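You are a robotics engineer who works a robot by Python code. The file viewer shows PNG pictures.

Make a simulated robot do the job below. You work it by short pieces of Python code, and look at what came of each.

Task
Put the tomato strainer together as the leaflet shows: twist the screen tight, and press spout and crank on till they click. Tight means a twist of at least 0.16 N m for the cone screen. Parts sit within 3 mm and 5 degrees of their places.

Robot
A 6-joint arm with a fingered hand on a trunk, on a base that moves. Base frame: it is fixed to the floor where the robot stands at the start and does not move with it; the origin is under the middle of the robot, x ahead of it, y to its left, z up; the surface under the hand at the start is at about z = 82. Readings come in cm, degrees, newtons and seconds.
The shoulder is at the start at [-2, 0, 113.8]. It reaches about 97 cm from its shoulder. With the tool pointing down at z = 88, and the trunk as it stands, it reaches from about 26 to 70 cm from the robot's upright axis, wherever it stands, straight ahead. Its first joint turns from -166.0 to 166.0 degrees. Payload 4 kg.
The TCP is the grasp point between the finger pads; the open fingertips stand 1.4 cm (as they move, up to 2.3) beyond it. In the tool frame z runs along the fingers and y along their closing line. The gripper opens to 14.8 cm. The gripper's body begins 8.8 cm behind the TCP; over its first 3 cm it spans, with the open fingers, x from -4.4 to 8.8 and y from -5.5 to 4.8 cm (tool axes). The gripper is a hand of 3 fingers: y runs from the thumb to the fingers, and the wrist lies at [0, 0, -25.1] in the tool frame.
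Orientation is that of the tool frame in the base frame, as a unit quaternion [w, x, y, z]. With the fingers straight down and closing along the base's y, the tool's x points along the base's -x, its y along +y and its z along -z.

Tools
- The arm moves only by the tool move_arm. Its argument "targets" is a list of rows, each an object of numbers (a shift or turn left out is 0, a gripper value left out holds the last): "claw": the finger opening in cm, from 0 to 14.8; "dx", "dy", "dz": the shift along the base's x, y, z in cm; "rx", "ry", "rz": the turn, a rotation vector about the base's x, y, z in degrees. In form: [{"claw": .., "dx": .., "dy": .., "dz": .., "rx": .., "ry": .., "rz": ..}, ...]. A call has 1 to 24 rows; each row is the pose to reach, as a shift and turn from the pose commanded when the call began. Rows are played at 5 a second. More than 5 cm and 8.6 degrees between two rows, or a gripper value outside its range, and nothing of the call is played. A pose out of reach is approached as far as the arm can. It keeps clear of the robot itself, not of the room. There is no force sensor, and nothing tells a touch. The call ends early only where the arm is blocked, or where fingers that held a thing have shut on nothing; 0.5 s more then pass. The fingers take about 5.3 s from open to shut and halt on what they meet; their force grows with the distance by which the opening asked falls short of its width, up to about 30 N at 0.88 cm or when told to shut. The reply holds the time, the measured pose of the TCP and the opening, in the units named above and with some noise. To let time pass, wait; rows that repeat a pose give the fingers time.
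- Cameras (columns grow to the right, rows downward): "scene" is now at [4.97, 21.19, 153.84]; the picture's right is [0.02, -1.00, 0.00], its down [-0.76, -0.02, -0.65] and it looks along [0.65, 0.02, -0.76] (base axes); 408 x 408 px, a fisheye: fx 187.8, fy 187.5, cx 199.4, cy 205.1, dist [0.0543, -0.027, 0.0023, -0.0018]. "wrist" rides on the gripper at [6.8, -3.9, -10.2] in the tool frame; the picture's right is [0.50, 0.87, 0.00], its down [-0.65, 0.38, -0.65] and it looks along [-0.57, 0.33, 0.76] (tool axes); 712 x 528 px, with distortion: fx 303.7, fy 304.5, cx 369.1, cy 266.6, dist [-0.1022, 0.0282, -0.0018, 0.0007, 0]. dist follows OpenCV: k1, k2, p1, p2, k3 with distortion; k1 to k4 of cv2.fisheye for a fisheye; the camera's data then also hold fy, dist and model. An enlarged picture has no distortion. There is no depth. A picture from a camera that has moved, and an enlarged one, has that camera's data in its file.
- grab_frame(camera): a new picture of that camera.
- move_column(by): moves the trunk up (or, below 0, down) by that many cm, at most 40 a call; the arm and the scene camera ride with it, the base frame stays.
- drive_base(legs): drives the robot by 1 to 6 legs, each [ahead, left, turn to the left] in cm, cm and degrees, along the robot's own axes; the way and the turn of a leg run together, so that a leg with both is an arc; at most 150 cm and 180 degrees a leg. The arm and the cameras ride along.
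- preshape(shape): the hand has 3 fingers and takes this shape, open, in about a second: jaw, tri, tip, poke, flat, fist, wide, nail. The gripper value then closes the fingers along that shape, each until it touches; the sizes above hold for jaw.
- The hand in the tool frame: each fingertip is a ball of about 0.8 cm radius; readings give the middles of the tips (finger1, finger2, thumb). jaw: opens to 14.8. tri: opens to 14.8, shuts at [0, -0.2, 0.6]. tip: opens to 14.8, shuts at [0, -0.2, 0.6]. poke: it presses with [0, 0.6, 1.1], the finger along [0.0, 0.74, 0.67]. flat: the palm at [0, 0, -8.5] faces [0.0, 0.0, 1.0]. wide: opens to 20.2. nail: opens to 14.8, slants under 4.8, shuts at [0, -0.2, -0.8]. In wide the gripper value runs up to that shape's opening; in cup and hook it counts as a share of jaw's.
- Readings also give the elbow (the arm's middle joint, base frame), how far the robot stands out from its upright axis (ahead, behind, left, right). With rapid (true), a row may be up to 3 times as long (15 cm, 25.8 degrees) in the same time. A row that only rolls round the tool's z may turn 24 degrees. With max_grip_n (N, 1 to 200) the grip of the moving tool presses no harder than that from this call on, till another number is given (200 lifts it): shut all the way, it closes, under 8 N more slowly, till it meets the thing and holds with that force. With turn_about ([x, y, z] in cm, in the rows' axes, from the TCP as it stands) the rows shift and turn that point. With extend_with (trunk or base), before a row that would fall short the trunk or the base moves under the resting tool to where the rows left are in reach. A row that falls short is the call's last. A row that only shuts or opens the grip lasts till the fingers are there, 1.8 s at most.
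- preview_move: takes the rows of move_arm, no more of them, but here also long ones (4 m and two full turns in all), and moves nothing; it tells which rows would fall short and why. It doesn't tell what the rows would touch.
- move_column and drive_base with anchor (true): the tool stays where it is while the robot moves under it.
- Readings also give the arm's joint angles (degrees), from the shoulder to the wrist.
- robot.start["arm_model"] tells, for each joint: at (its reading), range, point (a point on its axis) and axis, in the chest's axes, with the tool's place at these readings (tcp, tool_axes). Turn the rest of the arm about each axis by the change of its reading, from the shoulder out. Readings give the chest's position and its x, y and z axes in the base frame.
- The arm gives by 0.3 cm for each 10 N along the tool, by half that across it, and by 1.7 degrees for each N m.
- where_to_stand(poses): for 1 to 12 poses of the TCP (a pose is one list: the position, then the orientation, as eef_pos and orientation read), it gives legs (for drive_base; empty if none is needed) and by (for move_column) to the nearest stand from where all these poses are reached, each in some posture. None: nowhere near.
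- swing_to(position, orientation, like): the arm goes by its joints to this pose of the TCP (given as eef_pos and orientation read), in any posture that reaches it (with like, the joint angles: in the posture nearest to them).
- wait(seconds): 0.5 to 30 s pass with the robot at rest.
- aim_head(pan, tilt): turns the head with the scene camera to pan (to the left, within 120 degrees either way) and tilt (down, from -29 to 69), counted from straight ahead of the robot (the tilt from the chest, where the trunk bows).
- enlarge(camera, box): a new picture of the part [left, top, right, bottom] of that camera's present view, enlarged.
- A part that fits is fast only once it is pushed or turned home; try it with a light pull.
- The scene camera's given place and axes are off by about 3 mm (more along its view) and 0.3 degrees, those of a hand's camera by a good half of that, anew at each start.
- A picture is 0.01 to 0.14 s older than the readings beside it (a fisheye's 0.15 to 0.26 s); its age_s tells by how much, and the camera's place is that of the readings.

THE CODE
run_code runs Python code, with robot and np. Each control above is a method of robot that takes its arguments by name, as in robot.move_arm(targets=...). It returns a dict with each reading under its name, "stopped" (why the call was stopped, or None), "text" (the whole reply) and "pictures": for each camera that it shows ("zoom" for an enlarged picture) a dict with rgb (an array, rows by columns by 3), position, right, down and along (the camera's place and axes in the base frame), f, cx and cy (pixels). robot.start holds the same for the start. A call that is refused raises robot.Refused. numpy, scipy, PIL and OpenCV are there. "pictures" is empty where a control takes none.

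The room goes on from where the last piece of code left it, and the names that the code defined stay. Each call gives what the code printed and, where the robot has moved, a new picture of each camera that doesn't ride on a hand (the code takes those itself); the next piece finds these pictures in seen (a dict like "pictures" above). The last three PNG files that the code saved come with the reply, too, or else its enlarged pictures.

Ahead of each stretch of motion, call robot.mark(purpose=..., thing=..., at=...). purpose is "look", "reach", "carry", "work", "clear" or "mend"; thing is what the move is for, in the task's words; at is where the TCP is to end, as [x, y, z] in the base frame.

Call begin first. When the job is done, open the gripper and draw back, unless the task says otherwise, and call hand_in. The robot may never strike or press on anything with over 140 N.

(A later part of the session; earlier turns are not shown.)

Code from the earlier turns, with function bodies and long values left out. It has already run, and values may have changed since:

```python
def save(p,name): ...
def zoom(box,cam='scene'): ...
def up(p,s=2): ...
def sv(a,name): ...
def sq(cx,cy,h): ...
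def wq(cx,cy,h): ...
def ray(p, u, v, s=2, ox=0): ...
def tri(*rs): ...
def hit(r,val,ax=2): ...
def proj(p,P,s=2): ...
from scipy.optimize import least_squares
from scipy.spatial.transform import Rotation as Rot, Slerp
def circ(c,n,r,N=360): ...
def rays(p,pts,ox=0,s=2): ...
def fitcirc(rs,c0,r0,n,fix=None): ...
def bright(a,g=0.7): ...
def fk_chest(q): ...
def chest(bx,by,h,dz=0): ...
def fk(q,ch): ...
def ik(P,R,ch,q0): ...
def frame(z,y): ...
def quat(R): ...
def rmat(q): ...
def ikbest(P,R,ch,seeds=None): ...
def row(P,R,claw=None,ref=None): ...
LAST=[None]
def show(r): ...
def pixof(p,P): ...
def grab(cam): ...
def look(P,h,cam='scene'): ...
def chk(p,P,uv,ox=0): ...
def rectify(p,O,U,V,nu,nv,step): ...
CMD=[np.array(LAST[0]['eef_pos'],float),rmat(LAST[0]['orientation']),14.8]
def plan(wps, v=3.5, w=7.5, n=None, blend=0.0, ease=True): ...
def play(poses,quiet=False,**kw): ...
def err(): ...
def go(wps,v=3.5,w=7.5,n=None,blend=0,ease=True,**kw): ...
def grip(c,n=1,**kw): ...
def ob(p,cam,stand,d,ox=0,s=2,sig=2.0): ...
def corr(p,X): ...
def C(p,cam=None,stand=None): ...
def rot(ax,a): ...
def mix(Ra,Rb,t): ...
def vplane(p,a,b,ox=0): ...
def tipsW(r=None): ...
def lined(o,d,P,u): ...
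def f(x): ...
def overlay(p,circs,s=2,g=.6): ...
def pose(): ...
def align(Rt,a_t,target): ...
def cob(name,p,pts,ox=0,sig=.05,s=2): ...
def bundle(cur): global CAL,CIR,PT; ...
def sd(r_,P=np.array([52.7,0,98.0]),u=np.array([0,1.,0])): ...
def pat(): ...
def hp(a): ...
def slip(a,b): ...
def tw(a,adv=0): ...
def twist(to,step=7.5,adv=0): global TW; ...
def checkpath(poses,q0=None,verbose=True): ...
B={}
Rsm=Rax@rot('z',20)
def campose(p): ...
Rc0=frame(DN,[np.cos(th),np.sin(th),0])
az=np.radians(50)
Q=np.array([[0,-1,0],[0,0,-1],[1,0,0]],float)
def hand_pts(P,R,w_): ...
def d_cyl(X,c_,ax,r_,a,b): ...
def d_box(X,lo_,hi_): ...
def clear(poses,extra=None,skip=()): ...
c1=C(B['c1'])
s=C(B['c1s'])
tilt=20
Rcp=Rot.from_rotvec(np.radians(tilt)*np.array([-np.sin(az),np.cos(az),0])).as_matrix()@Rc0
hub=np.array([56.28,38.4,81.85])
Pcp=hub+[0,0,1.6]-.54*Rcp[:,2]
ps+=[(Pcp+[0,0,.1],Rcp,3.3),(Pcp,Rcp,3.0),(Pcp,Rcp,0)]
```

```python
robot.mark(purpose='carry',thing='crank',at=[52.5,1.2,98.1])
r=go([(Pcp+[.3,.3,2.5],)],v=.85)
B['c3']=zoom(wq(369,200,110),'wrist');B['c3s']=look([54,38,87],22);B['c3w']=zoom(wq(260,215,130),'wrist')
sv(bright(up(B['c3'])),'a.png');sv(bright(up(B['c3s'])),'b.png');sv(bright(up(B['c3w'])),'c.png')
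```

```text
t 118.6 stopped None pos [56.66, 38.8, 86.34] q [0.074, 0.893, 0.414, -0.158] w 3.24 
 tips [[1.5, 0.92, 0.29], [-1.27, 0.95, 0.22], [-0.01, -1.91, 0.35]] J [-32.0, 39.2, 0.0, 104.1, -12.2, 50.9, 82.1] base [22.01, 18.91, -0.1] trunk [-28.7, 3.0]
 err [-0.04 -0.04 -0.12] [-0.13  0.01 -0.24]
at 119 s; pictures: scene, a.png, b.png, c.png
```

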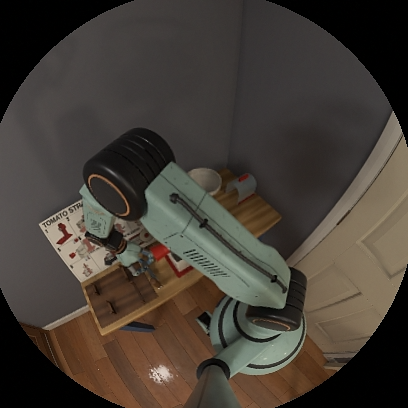

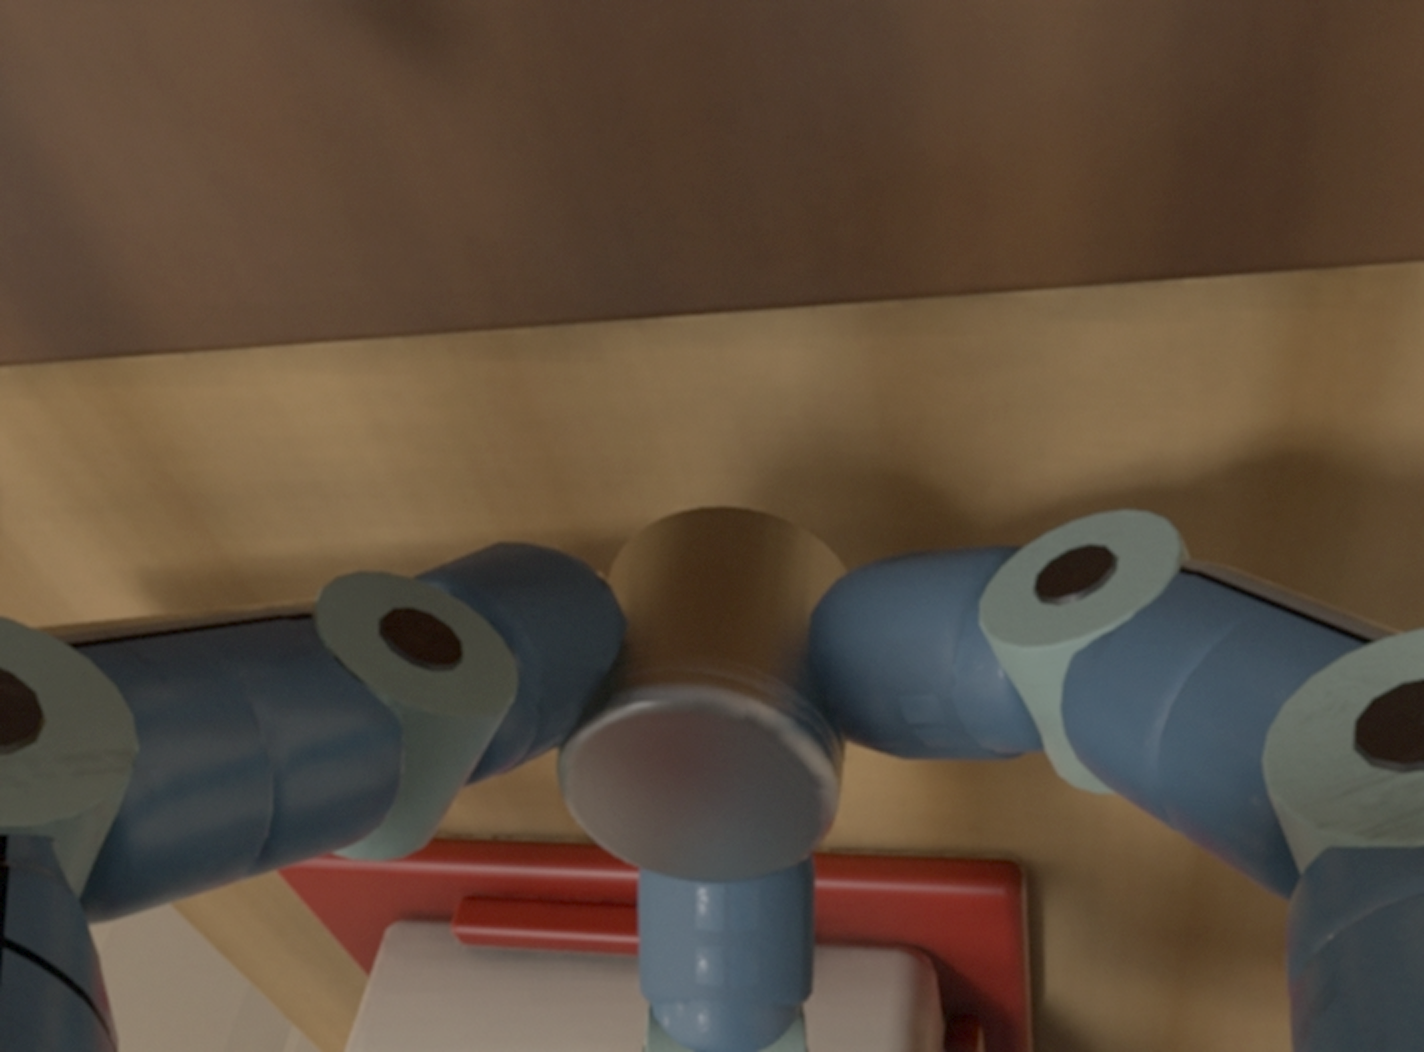

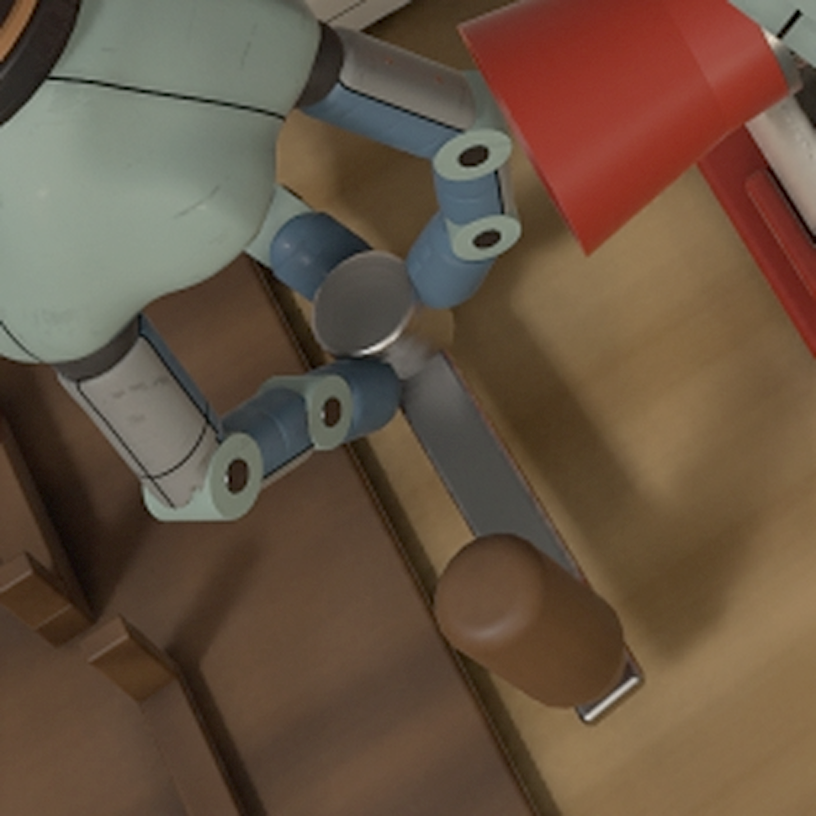

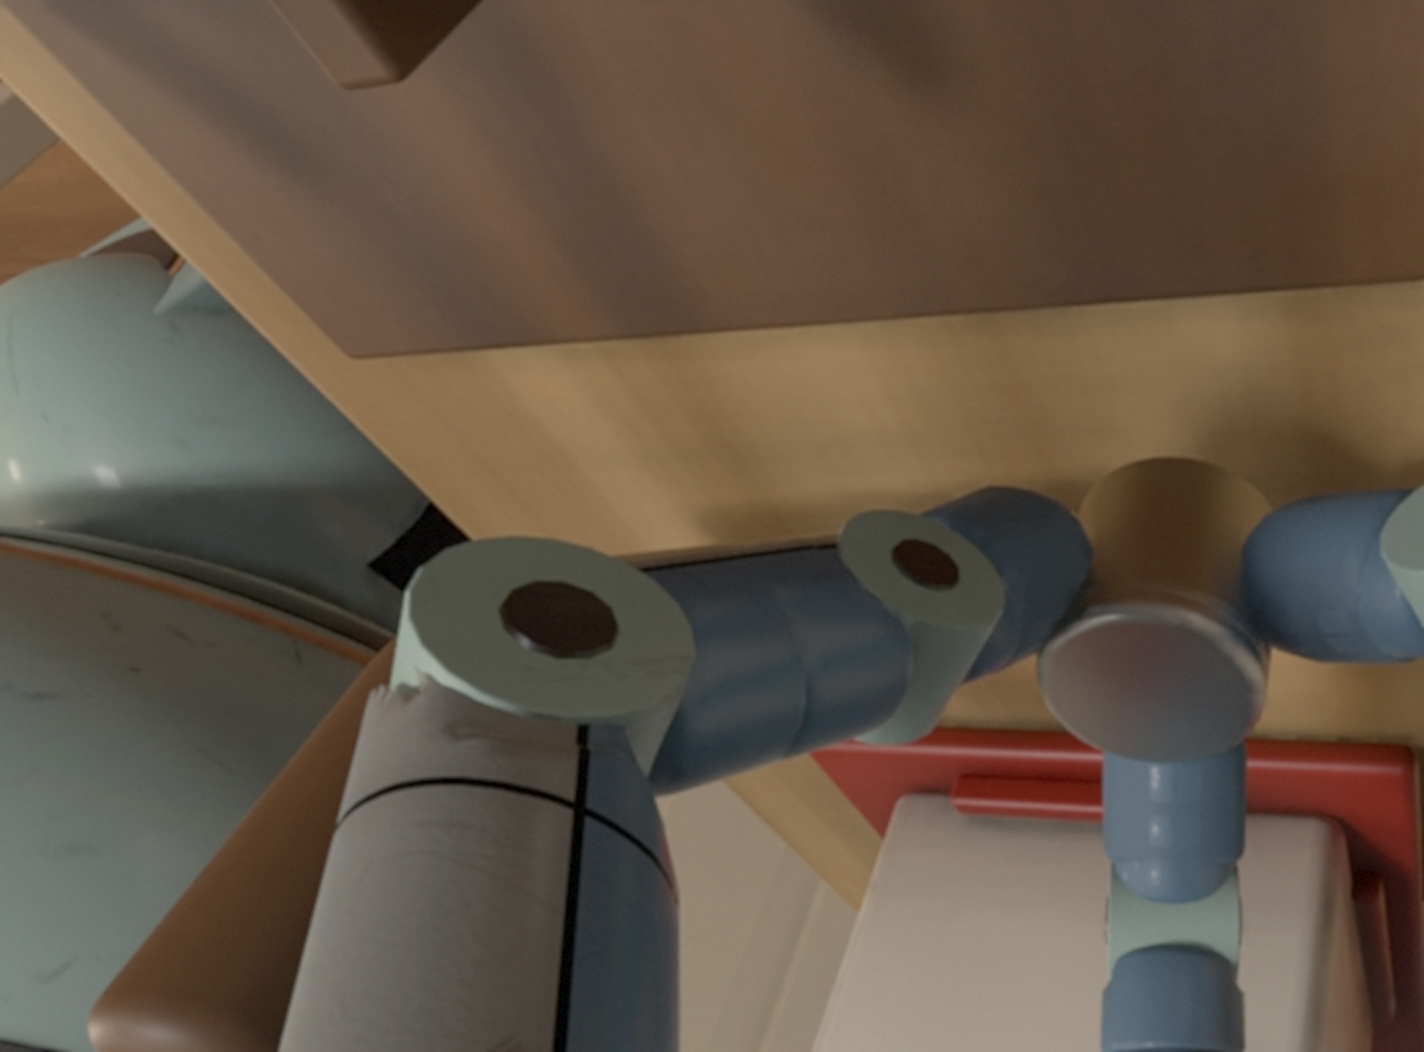

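```python
s=C(B['c1s']);H0=np.array([56.27,38.38,81.87])
CM={'top':hit(ray(s,369,376),84.45)-H0,'ht':hit(ray(s,518,676),89.3)-H0,'eL':hit(ray(s,564,808),82.45)-H0,'eR':hit(ray(s,618,772),82.45)-H0,'bR':hit(ray(s,437,428),82.45)-H0,'bL':hit(ray(s,384,464),82.45)-H0}
print(CM)
def circres(rs,c_,n,r_):
    out=[]
    for o,d in rs:
        P=o+d*((c_-o)@n)/(d@n);v=P-c_;L=np.linalg.norm(v);v/=L;m=np.cross(np.cross(n,v),d);m/=np.linalg.norm(m);out.append((L-r_)*abs(m@v))
    return out
def fitcrank(P0,R0,pts,tops,bots,sils,hsils=()):
    def f(x):
        R=Rot.from_rotvec(x[3:]).as_matrix()@R0;P=x[:3];res=[]
        for k,(o,d) in pts: res+=list(np.cross(P+R@CM[k]-o,d))
        res+=list(.6*np.array(circres(tops,P+R@[0,0,2.57],R[:,2],1.29)))+list(.6*np.array(circres(bots,P+R@[0,0,.05],R[:,2],1.31)))
        for o,d in sils: res.append(lined(o,d,P+R@CM['ht'],R[:,2])[0]-1.2)
        for o,d in hsils: res.append(lined(o,d,P,R[:,2])[0]-1.31)
        return res
    so=least_squares(f,np.r_[P0,0,0,0]);print('res',np.abs(so.fun).max(),'rot',np.degrees(so.x[3:]))
    return so.x[:3],Rot.from_rotvec(so.x[3:]).as_matrix()@R0
s3=C(B['c3s']);c3=C(B['c3']);c3w=C(B['c3w'])
HT=[(559,770),(590,715),(690,685),(780,710),(840,785),(805,855),(715,881),(620,857)];HB=[(612,565),(650,522),(722,506),(795,525),(845,570)]
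Pk,Rk=fitcrank(H0+[.3,.3,2.5],np.eye(3),[('top',ray(s3,364,305)),('ht',ray(s3,488,591)),('eL',ray(s3,587,720)),('eR',ray(s3,639,679)),('bR',ray(s3,443,351))],rays(c3,HT),rays(c3,HB),rays(c3w,[(130,955),(250,805),(370,668)]))
Pt,Rt=CMD[0],CMD[1];print(Pk,Rk[:,2],'tilt to tool',np.degrees(np.arccos(-Rk[:,2]@Rt[:,2])))
Kp=Rt.T@(Pk-Pt);KR=Rt.T@Rk
Rcm=Q@KR.T;Pcm=np.array([52.6,3.15,98])-Rcm@Kp;print(Kp,Rcm[:,2],Pcm,Pcm-25.1*Rcm[:,2])
ch=(np.array(LAST[0]['chest position']),np.array(LAST[0]['chest axes']).T)
q,e=ik(Pcm,Rcm,ch,[57,47,0,107,50,95,-129]);pts=fk(q,ch)[2];print(q,e,pts[3:]);ax6=np.cross(pts[5]-pts[4],Rcm[:,2]);print('J6 axis',ax6/np.linalg.norm(ax6))
```

```text
{'top': array([-0.08,  0.04,  2.58]), 'ht': array([-9.84, -0.02,  7.43]), 'eL': array([-10.68,   0.67,   0.58]), 'eR': array([-10.71,  -0.67,   0.58]), 'bR': array([-1.29, -0.7 ,  0.58]), 'bL': array([-1.34,  0.73,  0.58])}
res 0.0362616205638544 rot [-7.5   3.28  2.77]
[56.46 38.45 84.33] [0.05 0.13 0.99] tilt to tool 12.451676606353713
[0.3  0.07 2.15] [ 0.13  0.98 -0.17] [52.5   0.98 98.13] [ 49.32 -23.53 102.5 ]
[  54.18   51.48    0.     98.95   45.01  102.16 -124.43] 4.330968321606216e-13 [[ 40.79  -7.   131.9 ]
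 [ 44.98 -14.1  123.6 ]
 [ 49.32 -23.5  102.49]
 [ 50.21 -16.66 101.28]]
J6 axis [ 0.97 -0.08  0.24]
at 119 s; pictures: none, as the robot has not moved
```

```python
crank_t=(Kp+np.array([[0,0,1.3],[-3,0,.3],[-6,0,.3],[-9.8,0,.9],[-9.8,0,3.6],[-9.8,0,6.4]])@KR.T,np.array([1.4,.8,.8,1.4,1.3,1.3]))
def ctcp(face,R): return np.array(face,float)-R@Kp
ps=plan([([57.5,40,91],Rcp),([58,40,107],mix(Rcp,Rcm,.05)),([54,18,119],mix(Rcp,Rcm,.38)),([49.5,1,114],mix(Rcp,Rcm,.72)),(ctcp([48.8,4.1,103],Rcm),mix(Rcp,Rcm,.93)),(ctcp([49.9,4.1,98.4],Rcm),Rcm)],v=4,w=8.2,blend=1)
print(len(ps));checkpath(ps,verbose=3);clear(ps,crank_t)
print(robot.preview_move(targets=[row(*p) for p in ps[-24:]])['text'])
```

```text
23
0 [57.02 39.31 88.29] q [-33.  37. 104. -12.  53.  82.] e 0.0 wrist [ 62.5  45.9 111.8] cam [60.6 50.1 95.8]
3 [57.77 40.   99.66] q [-34.  25. 102. -10.  64.  78.] e 0.0 wrist [ 62.3  45.9 123.6] cam [ 60.7  50.6 107.7]
6 [ 57.35  36.4  108.96] q [-30.   9. 107.  -9.  66.  67.] e 0.0 wrist [ 59.3  40.  133.7] cam [ 58.5  46.3 118.3]
9 [ 55.53  26.43 114.4 ] q [-12. -11. 121.   1.  57.  33.] e 0.0 wrist [ 53.   24.8 139.3] cam [ 53.3  34.1 125.4]
12 [ 53.59  16.55 118.31] q [ 22. -18. 125.  28.  63. -22.] e 0.0 wrist [ 47.6   8.9 141.4] cam [ 48.1  21.  130. ]
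15 [ 51.11   7.09 115.79] q [ 52.  -3. 124.  44.  80. -73.] e 0.0 wrist [ 43.2  -7.6 134.4] cam [ 42.7   7.  126.5]
18 [ 49.24   1.3  110.52] q [  61.   20.  116.   44.   93. -102.] e 0.0 wrist [ 42.1 -19.3 122.9] cam [ 39.3  -3.5 118.6]
21 [ 49.36   1.93 100.39] q [  57.   45.  107.   43.   99. -125.] e 0.0 wrist [ 45.5 -22.2 105.8] cam [ 39.7  -6.7 104.6]
22 [49.8   1.93 98.53] q [  56.   49.  104.   43.  101. -127.] e 0.0 wrist [ 46.6 -22.5 102.9] cam [ 40.3  -7.2 102.1]
{'spout': (1.5, 1), 'barrel': (1.4, 22), 'throat': (3.7, 22), 'tub': (5.2, 0), 'wallR': (0.7, 22), 'prongs': (3.5, 0), 'leaf': (5.1, 0)}
would fall short: row 14, 15, 16, 17, 18, 19, 20, 21, 22, 23 (row 14: the arm would meet the robot's body; short by 2.2 cm and 5.0 degrees; another posture of the arm reaches the last pose; with extend_with the robot looks for a place from which the rows are in reach)
fingertips at the last pose, as now bent (base frame): [[49.4, 2.5, 100.0], [51.4, 1.9, 98.2], [48.6, 2.1, 97.0]]
at 119 s; pictures: scene
```

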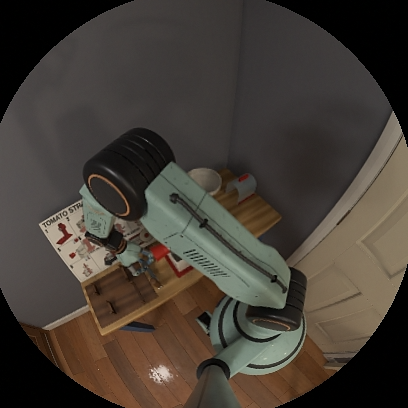

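```python
ps=plan([([57.5,40,91],Rcp),([59,40,106],mix(Rcp,Rcm,.05)),([61,18,116],mix(Rcp,Rcm,.36)),([54,0,112],mix(Rcp,Rcm,.7)),(ctcp([49.3,3.9,103],Rcm),mix(Rcp,Rcm,.93)),(ctcp([49.9,4.1,98.4],Rcm),Rcm)],v=4,w=8.2,blend=1)
print(len(ps));checkpath(ps,verbose=3);clear(ps,crank_t)
print(robot.preview_move(targets=[row(*p) for p in ps[-24:]])['text'])
```

```text
22
0 [57.03 39.33 88.35] q [-33.  37. 103. -12.  53.  82.] e 0.0 wrist [ 62.5  45.9 111.9] cam [60.6 50.1 95.9]
3 [ 58.41  40.   100.1 ] q [-33.  25. 101. -10.  65.  77.] e 0.0 wrist [ 62.9  45.8 124.1] cam [ 61.3  50.6 108.2]
6 [ 59.49  34.57 108.47] q [-26.  10. 107.  -9.  63.  62.] e 0.0 wrist [ 60.7  37.4 133.3] cam [ 60.2  44.2 118.1]
9 [ 60.48  23.76 113.38] q [ -4.  -5. 116.   6.  54.  22.] e 0.0 wrist [ 57.3  21.2 138.1] cam [ 57.7  31.  124.6]
12 [ 59.12  13.16 114.92] q [ 27.  -6. 120.  35.  60. -36.] e 0.0 wrist [ 52.5   3.9 137.3] cam [ 52.9  16.6 126.5]
15 [ 55.08   2.86 112.59] q [ 52.  11. 115.  46.  81. -81.] e 0.0 wrist [ 47.1 -13.6 129.7] cam [ 46.1   1.5 122.7]
18 [ 51.01   1.08 106.48] q [  59.   30.  112.   46.   94. -109.] e 0.0 wrist [ 44.6 -20.9 116.8] cam [ 41.   -5.  113.5]
21 [49.8   1.93 98.53] q [  56.   49.  104.   43.  101. -127.] e 0.0 wrist [ 46.6 -22.5 102.9] cam [ 40.3  -7.2 102.1]
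{'spout': (1.5, 1), 'barrel': (1.4, 21), 'throat': (1.1, 13), 'tub': (5.2, 0), 'wallR': (0.7, 21), 'prongs': (3.5, 0), 'leaf': (5.1, 0)}
every row is in reach
fingertips at the last pose, as now bent (base frame): [[49.4, 2.5, 100.0], [51.4, 1.9, 98.2], [48.6, 2.1, 97.0]]
at 119 s; pictures: scene
```

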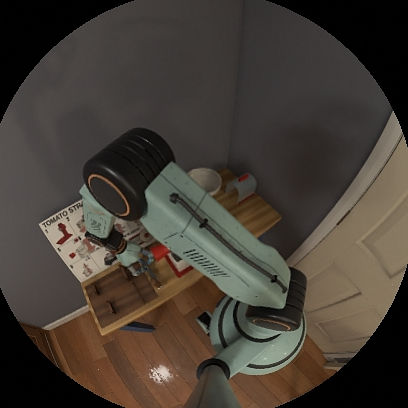

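```python
Ra=mix(Rcp,Rcm,.93);Pa=ctcp([49.3,3.9,103],Rcm);Pb=ctcp([49.9,4.1,98.4],Rcm)
ps=plan([([57.7,40.2,91],Rcp),([59,40,106],mix(Rcp,Rcm,.05)),([61.5,18,118],mix(Rcp,Rcm,.36)),([54,0,114],mix(Rcp,Rcm,.7)),(Pa,Ra)],n=21,blend=1)
ps+=[(Pa+(Pb-Pa)*t,mix(Ra,Rcm,t),0) for t in (.42,.78,1)]
clear(ps,crank_t)
pv=robot.preview_move(targets=[row(*p) for p in ps])['text'];print(pv)
if pv.startswith('every'):
    r=play(ps)
    B['c4']=zoom(wq(369,200,110),'wrist');B['c4s']=look([51,1,95],24);B['c4w']=grab('wrist');B['c4j']=look([47,-22,103],24)
    sv(bright(up(B['c4'])),'a.png');sv(bright(np.hstack([up(B['c4s']),up(B['c4j'])])),'b.png');sv(bright(up(B['c4w'])),'c.png')
```

```text
{'spout': (1.8, 1), 'barrel': (1.4, 23), 'throat': (3.2, 13), 'tub': (5.2, 0), 'wallR': (0.7, 23), 'prongs': (3.4, 0), 'leaf': (5.0, 0)}
every row is in reach
fingertips at the last pose, as now bent (base frame): [[49.4, 2.5, 100.0], [51.4, 1.9, 98.2], [48.6, 2.1, 97.0]]
t 123.9 stopped None pos [49.93, 1.88, 98.31] q [-0.188, 0.32, 0.698, 0.613] w 3.19 
 tips [[1.49, 0.87, 0.3], [-1.39, 0.68, 0.16], [-0.08, -2.0, 0.31]] J [56.1, 49.5, 0.0, 104.1, 43.0, 100.3, -127.2] base [22.01, 18.91, -0.1] trunk [-28.7, 3.0]
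 err [ 0.13 -0.05 -0.22] [-0.23  0.02 -0.18]
at 124 s; pictures: scene, a.png, b.png, c.png
```

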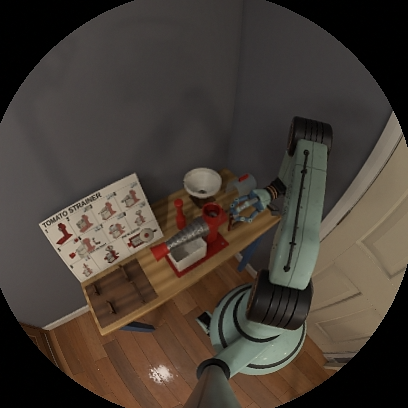

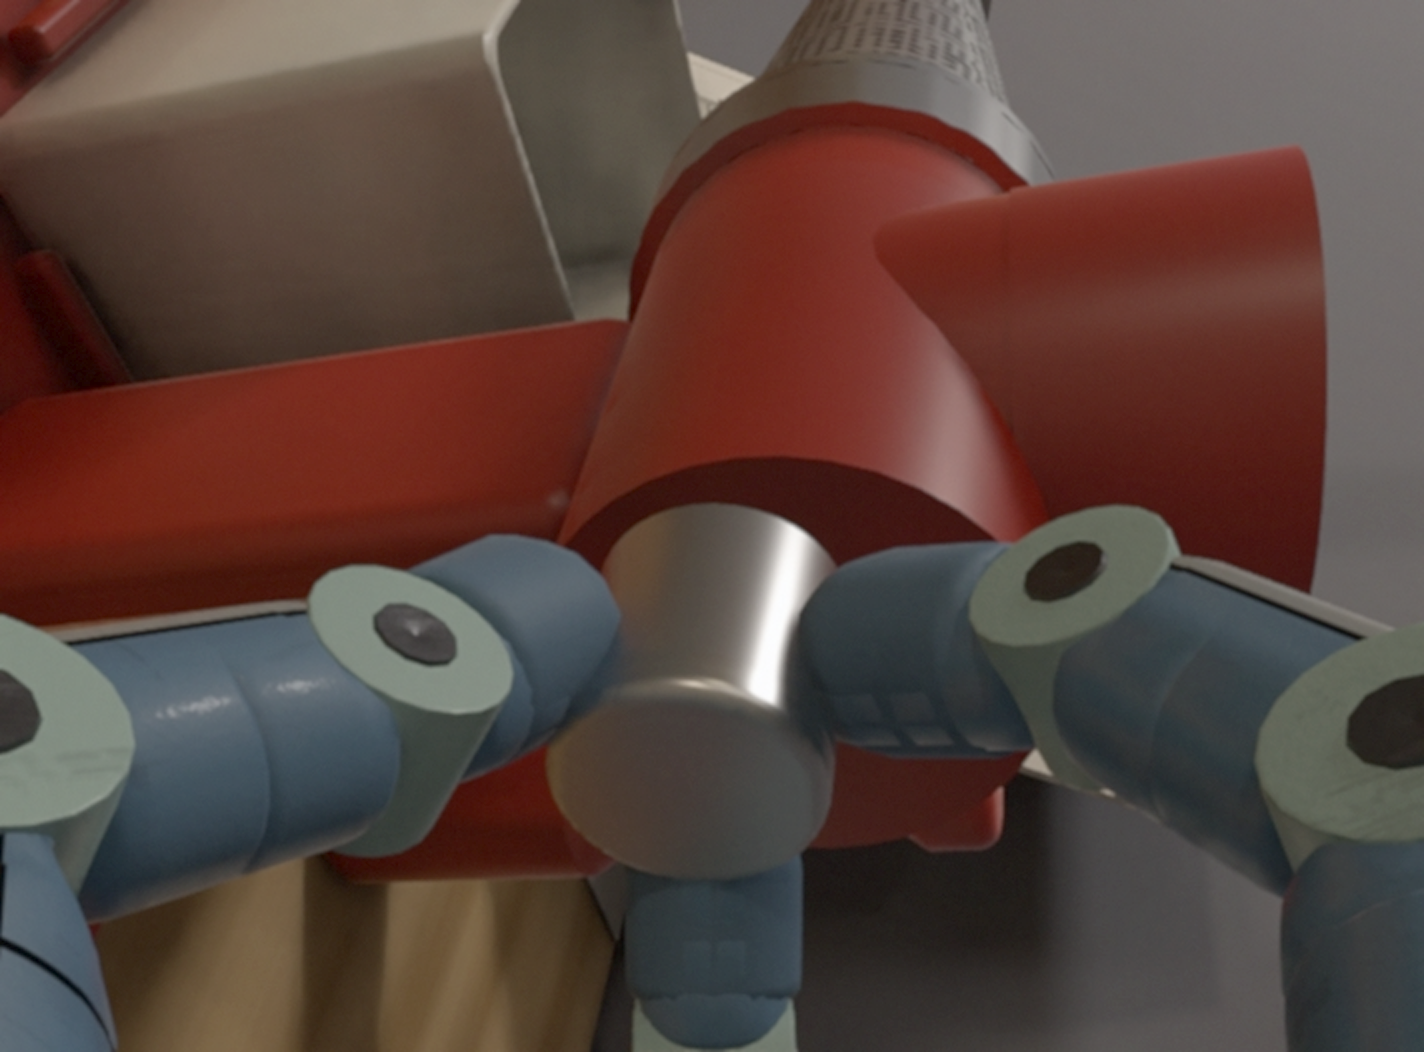

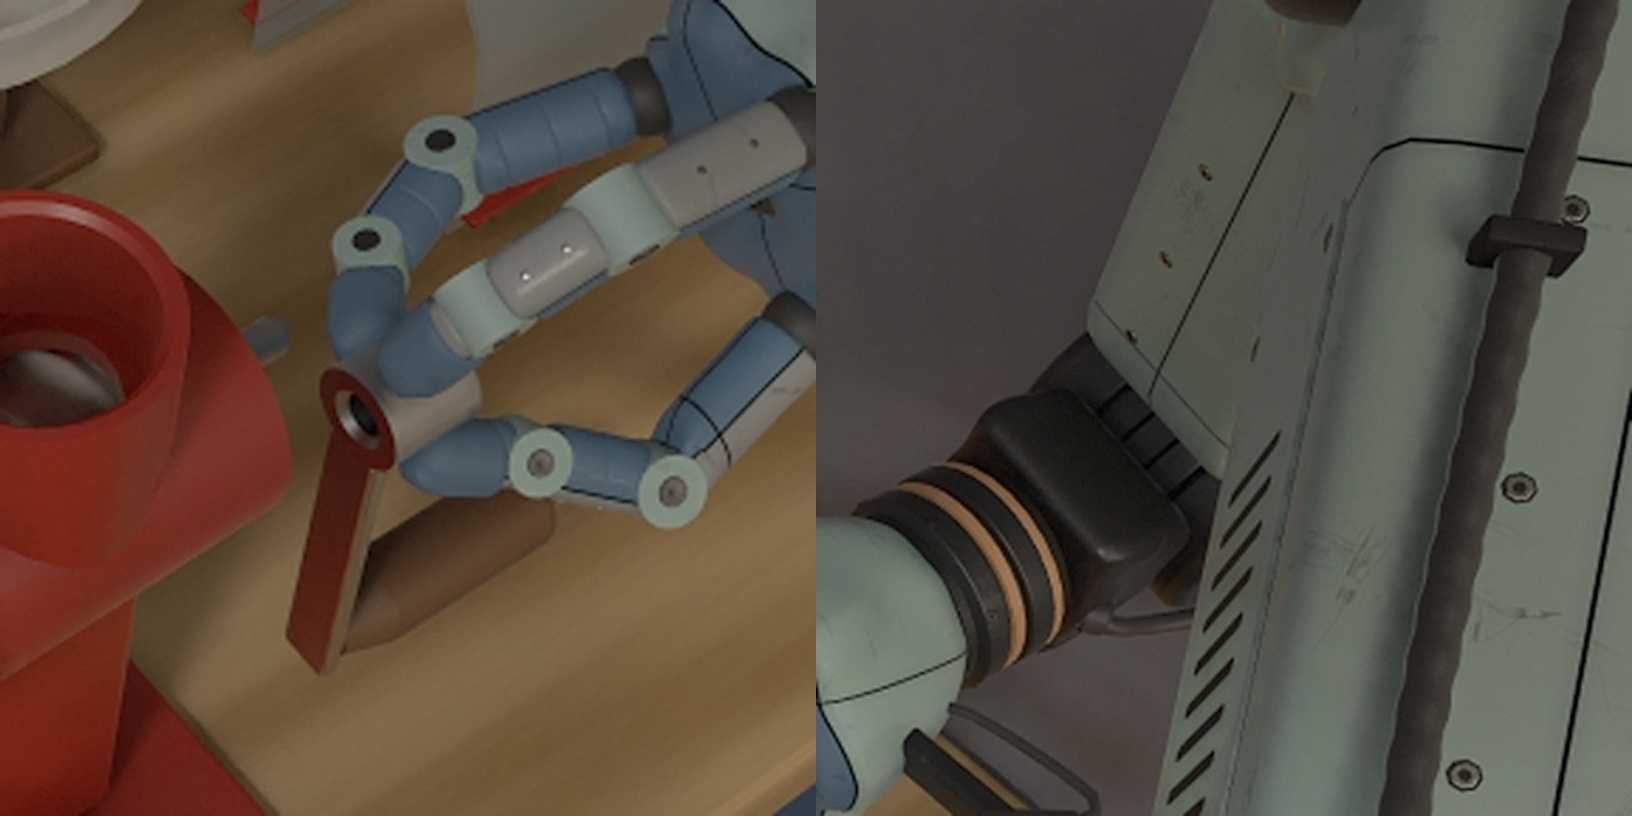

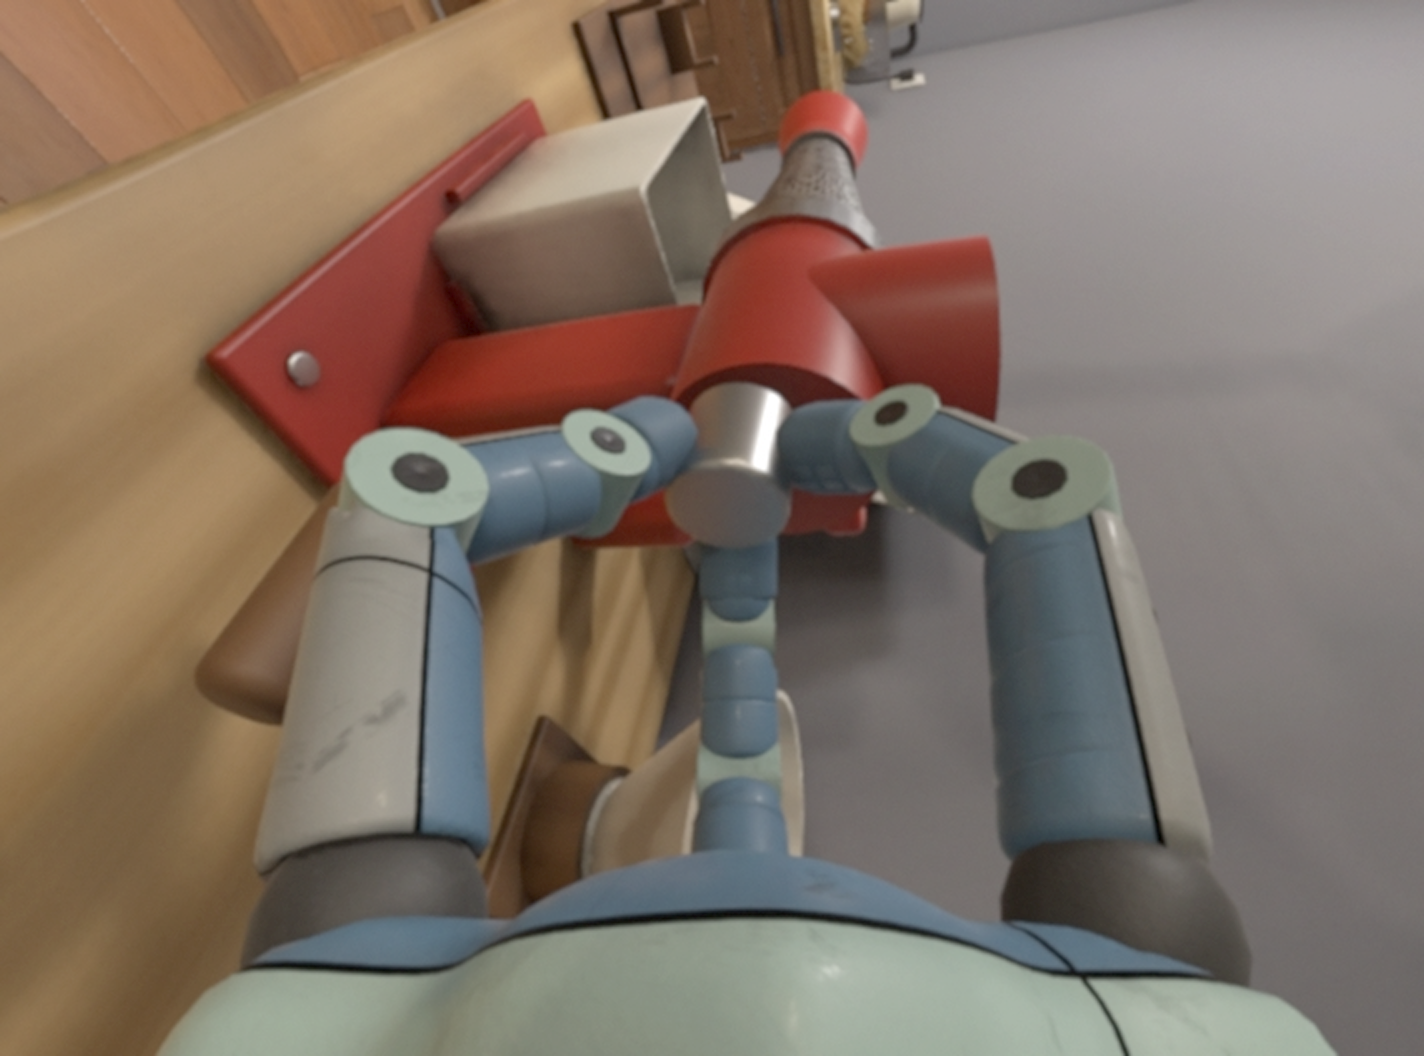

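```python
s=C(B['c4s']);c4=C(B['c4']);c4w=C(B['c4w'])
CM.update(sock=np.zeros(3),uL=np.array([-10.72,.72,0]),uR=np.array([-10.72,-.72,0]))
Pk,Rk=fitcrank(np.array([49.9,4.1,98.4]),Q,[('sock',ray(s,357,419)),('uL',ray(s,323,675)),('uR',ray(s,286,636))],rays(c4,[(549,765),(590,705),(680,679),(770,703),(833,780),(800,852),(705,880),(612,858)]),rays(c4,[(603,565),(645,518),(712,503),(785,521),(836,568)])+rays(s,[(332,367),(319,392),(383,471),(395,448),(368,387)]),rays(c4w,[(215,640),(315,512)])+rays(s,[(420,628),(535,555),(380,540)]))
print(Pk,Rk)
print('back',fitcirc(rays(c4,[(570,535),(630,487),(700,462),(780,456),(870,470),(950,507),(990,537)])+rays(s,[(185,270),(235,322),(275,395),(291,460)]),[52.65,6,98],3.35,[0,1,0],fix=[3]))
print('shaft',hit(ray(s,278,333),98.0),hit(ray(s,262,345),98.0))
print('bolt',tri(ray(c4w,303,368),ray(C(B['body']),679,465)),PT['bolt'])
```

```text
res 0.07233573444346852 rot [-1.64 -0.35 -1.93]
[49.62  3.76 98.24] [[-0.01 -1.   -0.03]
 [ 0.03  0.03 -1.  ]
 [ 1.   -0.01  0.03]]
back (array([52.63,  5.95, 98.04,  3.35]), 0.015)
shaft [52.58  3.49 98.  ] [52.53  4.01 98.  ]
bolt (array([47.99,  6.92, 83.12]), 0.08) [48.03  6.94 83.2 ]
at 124 s; pictures: none, as the robot has not moved
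```

```python
Kp=CMD[1].T@(Pk-CMD[0]);KR=CMD[1].T@Rk;Rcm=Q@KR.T
print(ctcp([52.6,3.15,98.02],Rcm)-25.1*Rcm[:,2])
r=go([(ctcp([50.6,3.15,98.1],Rcm),Rcm),(ctcp([52.6,3.15,98.02],Rcm),Rcm)],v=.5)
B['c5']=zoom(wq(369,200,110),'wrist');B['c5s']=look([52,3,97],14)
sv(bright(up(B['c5'])),'a.png');sv(bright(up(B['c5s'],3)),'b.png')
```

```text
[ 50.52 -23.39 101.94]
t 125.7 stopped None pos [52.93, 1.34, 98.01] q [-0.207, 0.307, 0.694, 0.618] w 3.18 
 tips [[1.49, 0.87, 0.3], [-1.37, 0.77, 0.34], [0.02, -2.04, 0.41]] J [52.8, 52.6, 0.0, 97.1, 44.8, 104.0, -123.4] base [22.01, 18.91, -0.1] trunk [-28.7, 3.0]
 err [ 0.08  0.02 -0.24] [-0.22  0.18  0.02]
at 126 s; pictures: scene, a.png, b.png
```

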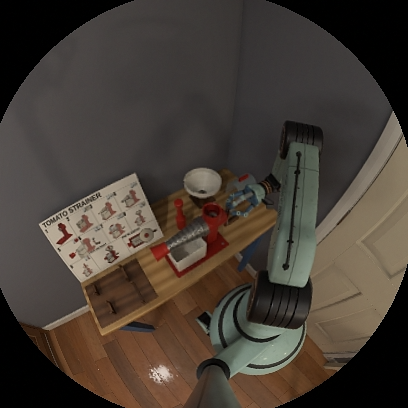

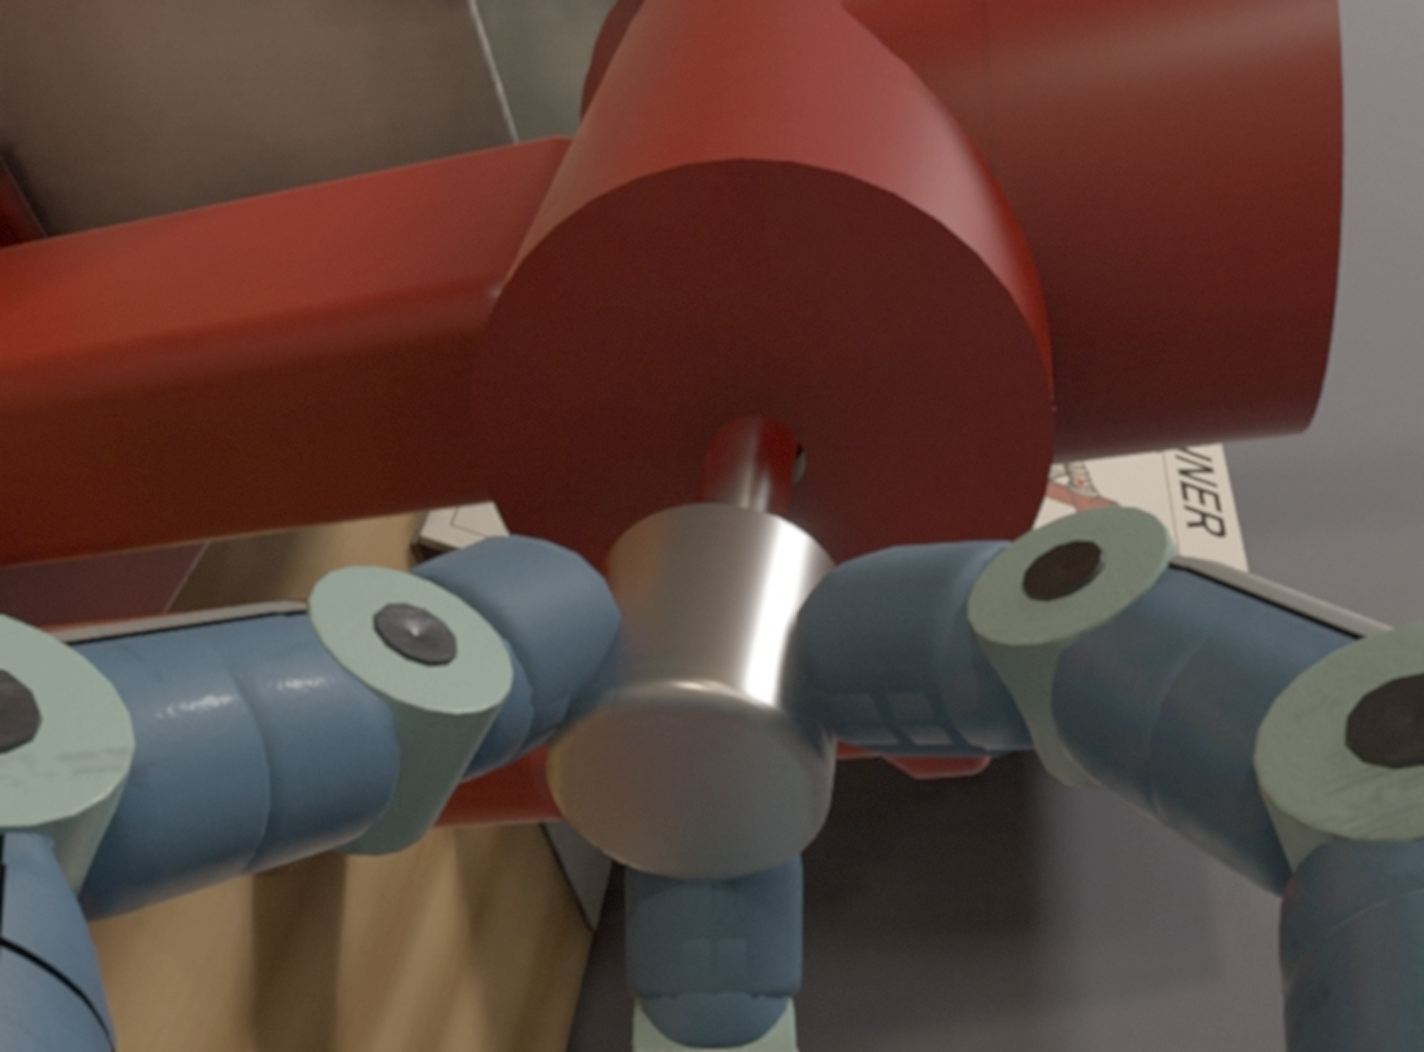

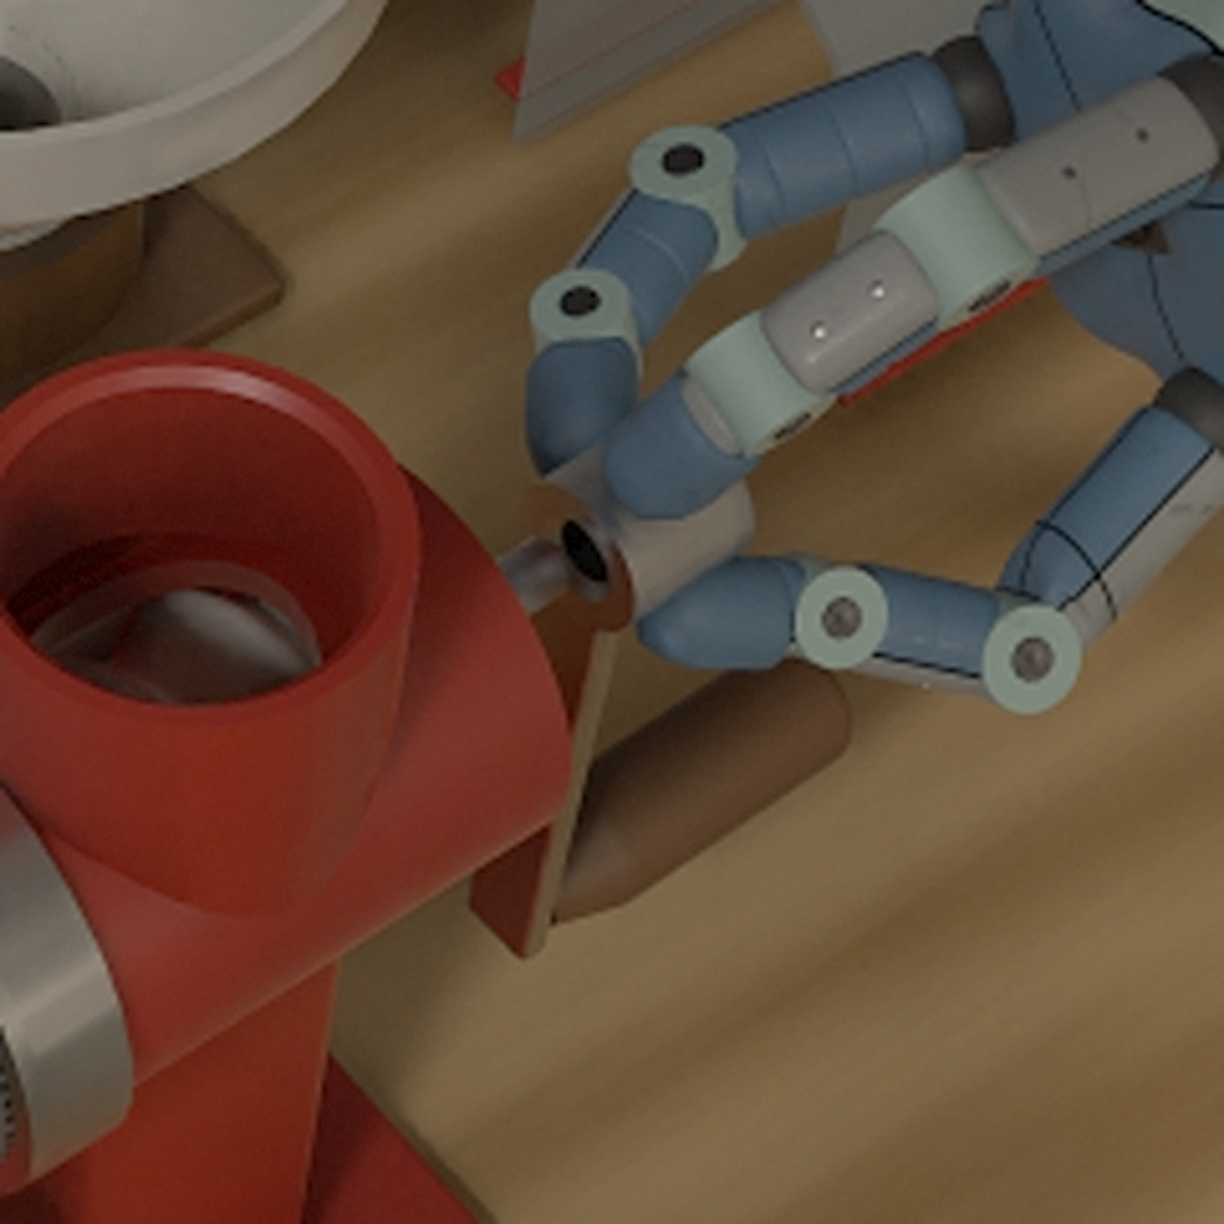

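```python
s=C(B['c5s']);c5=C(B['c5']);P0=np.array([52.6,0,98.0])
print('scene shaft',[sd(x,P0)[0] for x in rays(s,[(512,549),(540,609)],s=3)],'hub',[sd(x,P0)[0] for x in rays(s,[(560,468),(660,602),(579,555)],s=3)],sd(ray(s,560,560,s=3),P0)[1])
print('wrist shaft',[sd(x,P0)[0] for x in rays(c5,[(703,480),(793,490)])],'hub',[sd(x,P0)[0] for x in rays(c5,[(549,765),(835,770)])],sd(ray(c5,740,500),P0)[1])
Pk,Rk=fitcrank(np.array([52.6,3.1,98]),Q,[('sock',ray(s,579,555,s=3)),('uL',ray(s,526,959,s=3)),('uR',ray(s,469,906,s=3))],rays(c5,[(549,765),(590,705),(680,679),(770,703),(833,780),(800,852),(705,880),(612,858)]),rays(c5,[(603,565),(645,518),(712,503),(785,521),(836,568)]),rays(s,[(650,898),(820,778),(620,750)],s=3))
print(Pk)
```

```text
scene shaft [0.488, -0.508] hub [1.173, -1.366, -0.115] [ 0.9  -0.    0.44]
wrist shaft [-0.355, 0.655] hub [-1.077, 1.441] [ 0.38 -0.    0.92]
res 0.10028370059535163 rot [0.97 1.04 1.35]
[52.51  3.08 98.17]
at 126 s; pictures: none, as the robot has not moved
```

```python
Rcm2=Rot.from_rotvec(np.radians([-.5,-.5,-.65])).as_matrix()@Rcm
def cf(y): return ctcp([52.74,y,97.95],Rcm2)
r=go([(cf(3.3),Rcm2),(cf(5.0),Rcm2)],v=.3)
B['c6']=zoom(wq(369,200,110),'wrist');B['c6s']=look([52,3,97],14)
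sv(bright(up(B['c6'])),'a.png');sv(bright(up(B['c6s'],2)),'b.png')
```

```text
t 127.8 stopped None pos [52.91, 3.04, 98.26] q [-0.2, 0.309, 0.694, 0.619] w 3.18 
 tips [[1.49, 0.87, 0.3], [-1.43, 0.64, 0.19], [0.02, -2.04, 0.41]] J [51.8, 51.2, 0.0, 100.6, 46.0, 101.9, -124.7] base [22.01, 18.91, -0.1] trunk [-28.7, 3.0]
 err [-0.06 -0.13  0.06] [ 0.07  0.23 -0.01]
at 128 s; pictures: scene, a.png, b.png
```

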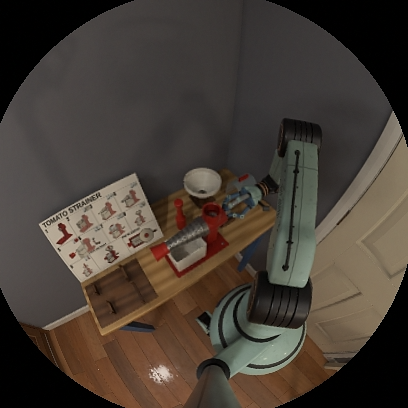

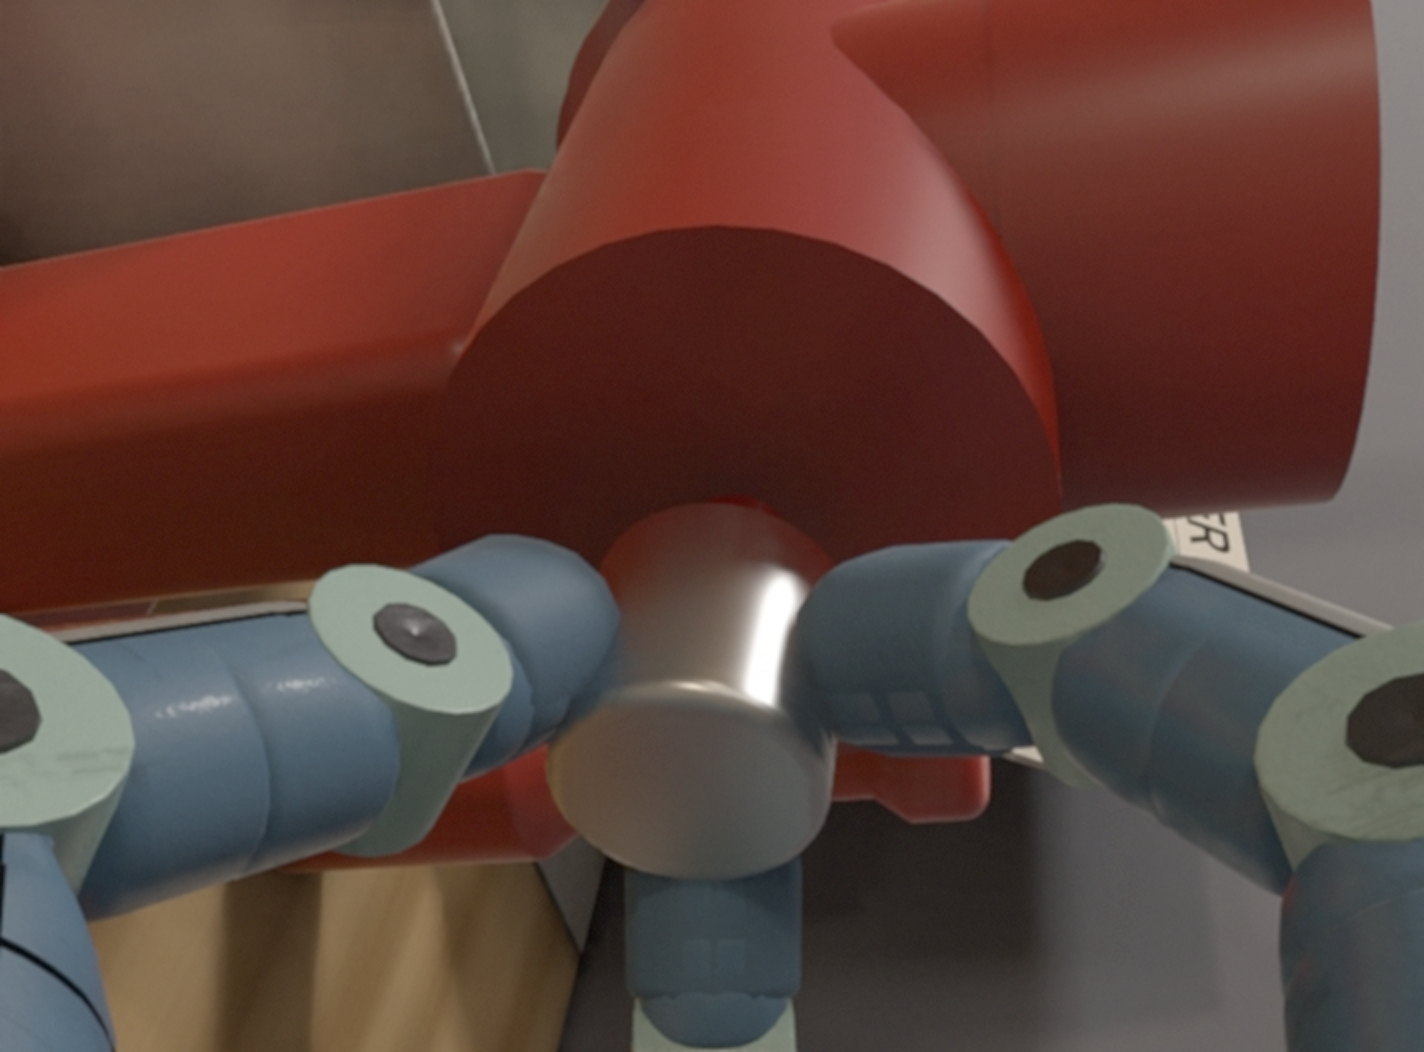

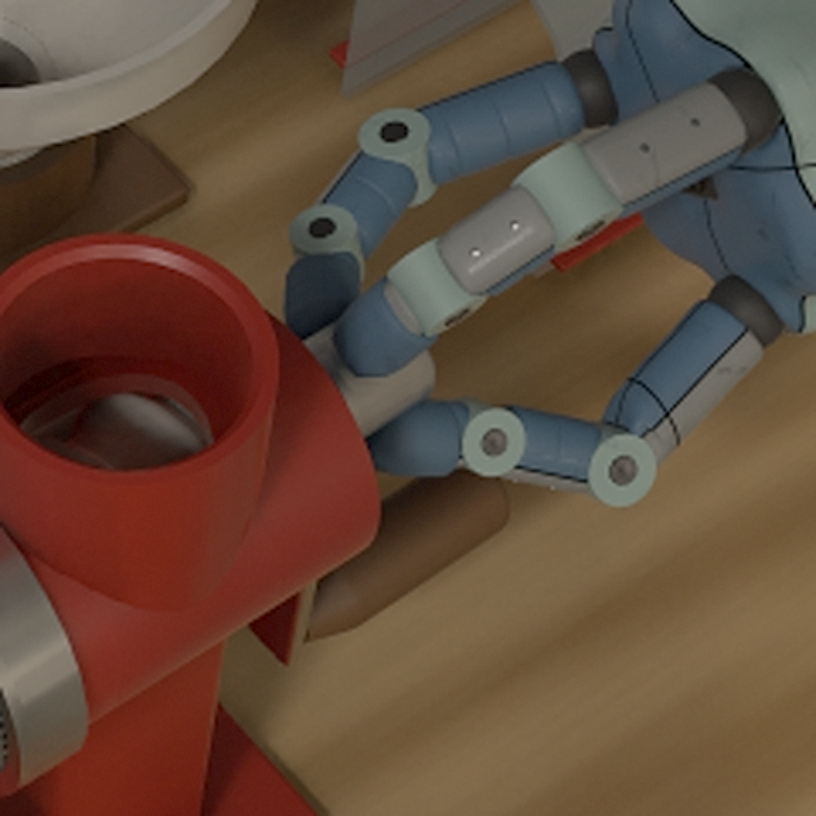

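```python
robot.mark(purpose='work',thing='crank',at=[float(x) for x in cf(5.7)])
r=go([(cf(6.5),Rcm2)],v=.3)
B['c7']=zoom(wq(369,200,110),'wrist');B['c7s']=look([52,3,97],14)
sv(bright(up(B['c7'])),'a.png');sv(bright(up(B['c7s'],2)),'b.png')
```

```text
t 129.7 stopped None pos [52.96, 4.23, 98.11] q [-0.201, 0.309, 0.695, 0.618] w 3.23 
 tips [[1.56, 0.85, 0.16], [-1.43, 0.64, 0.19], [0.02, -2.04, 0.41]] J [50.9, 50.2, 0.0, 102.8, 46.7, 100.5, -125.5] base [22.01, 18.9, -0.1] trunk [-28.7, 3.0]
 err [-0.01 -0.44 -0.09] [-0.05  0.32  0.12]
at 130 s; pictures: scene, a.png, b.png
```

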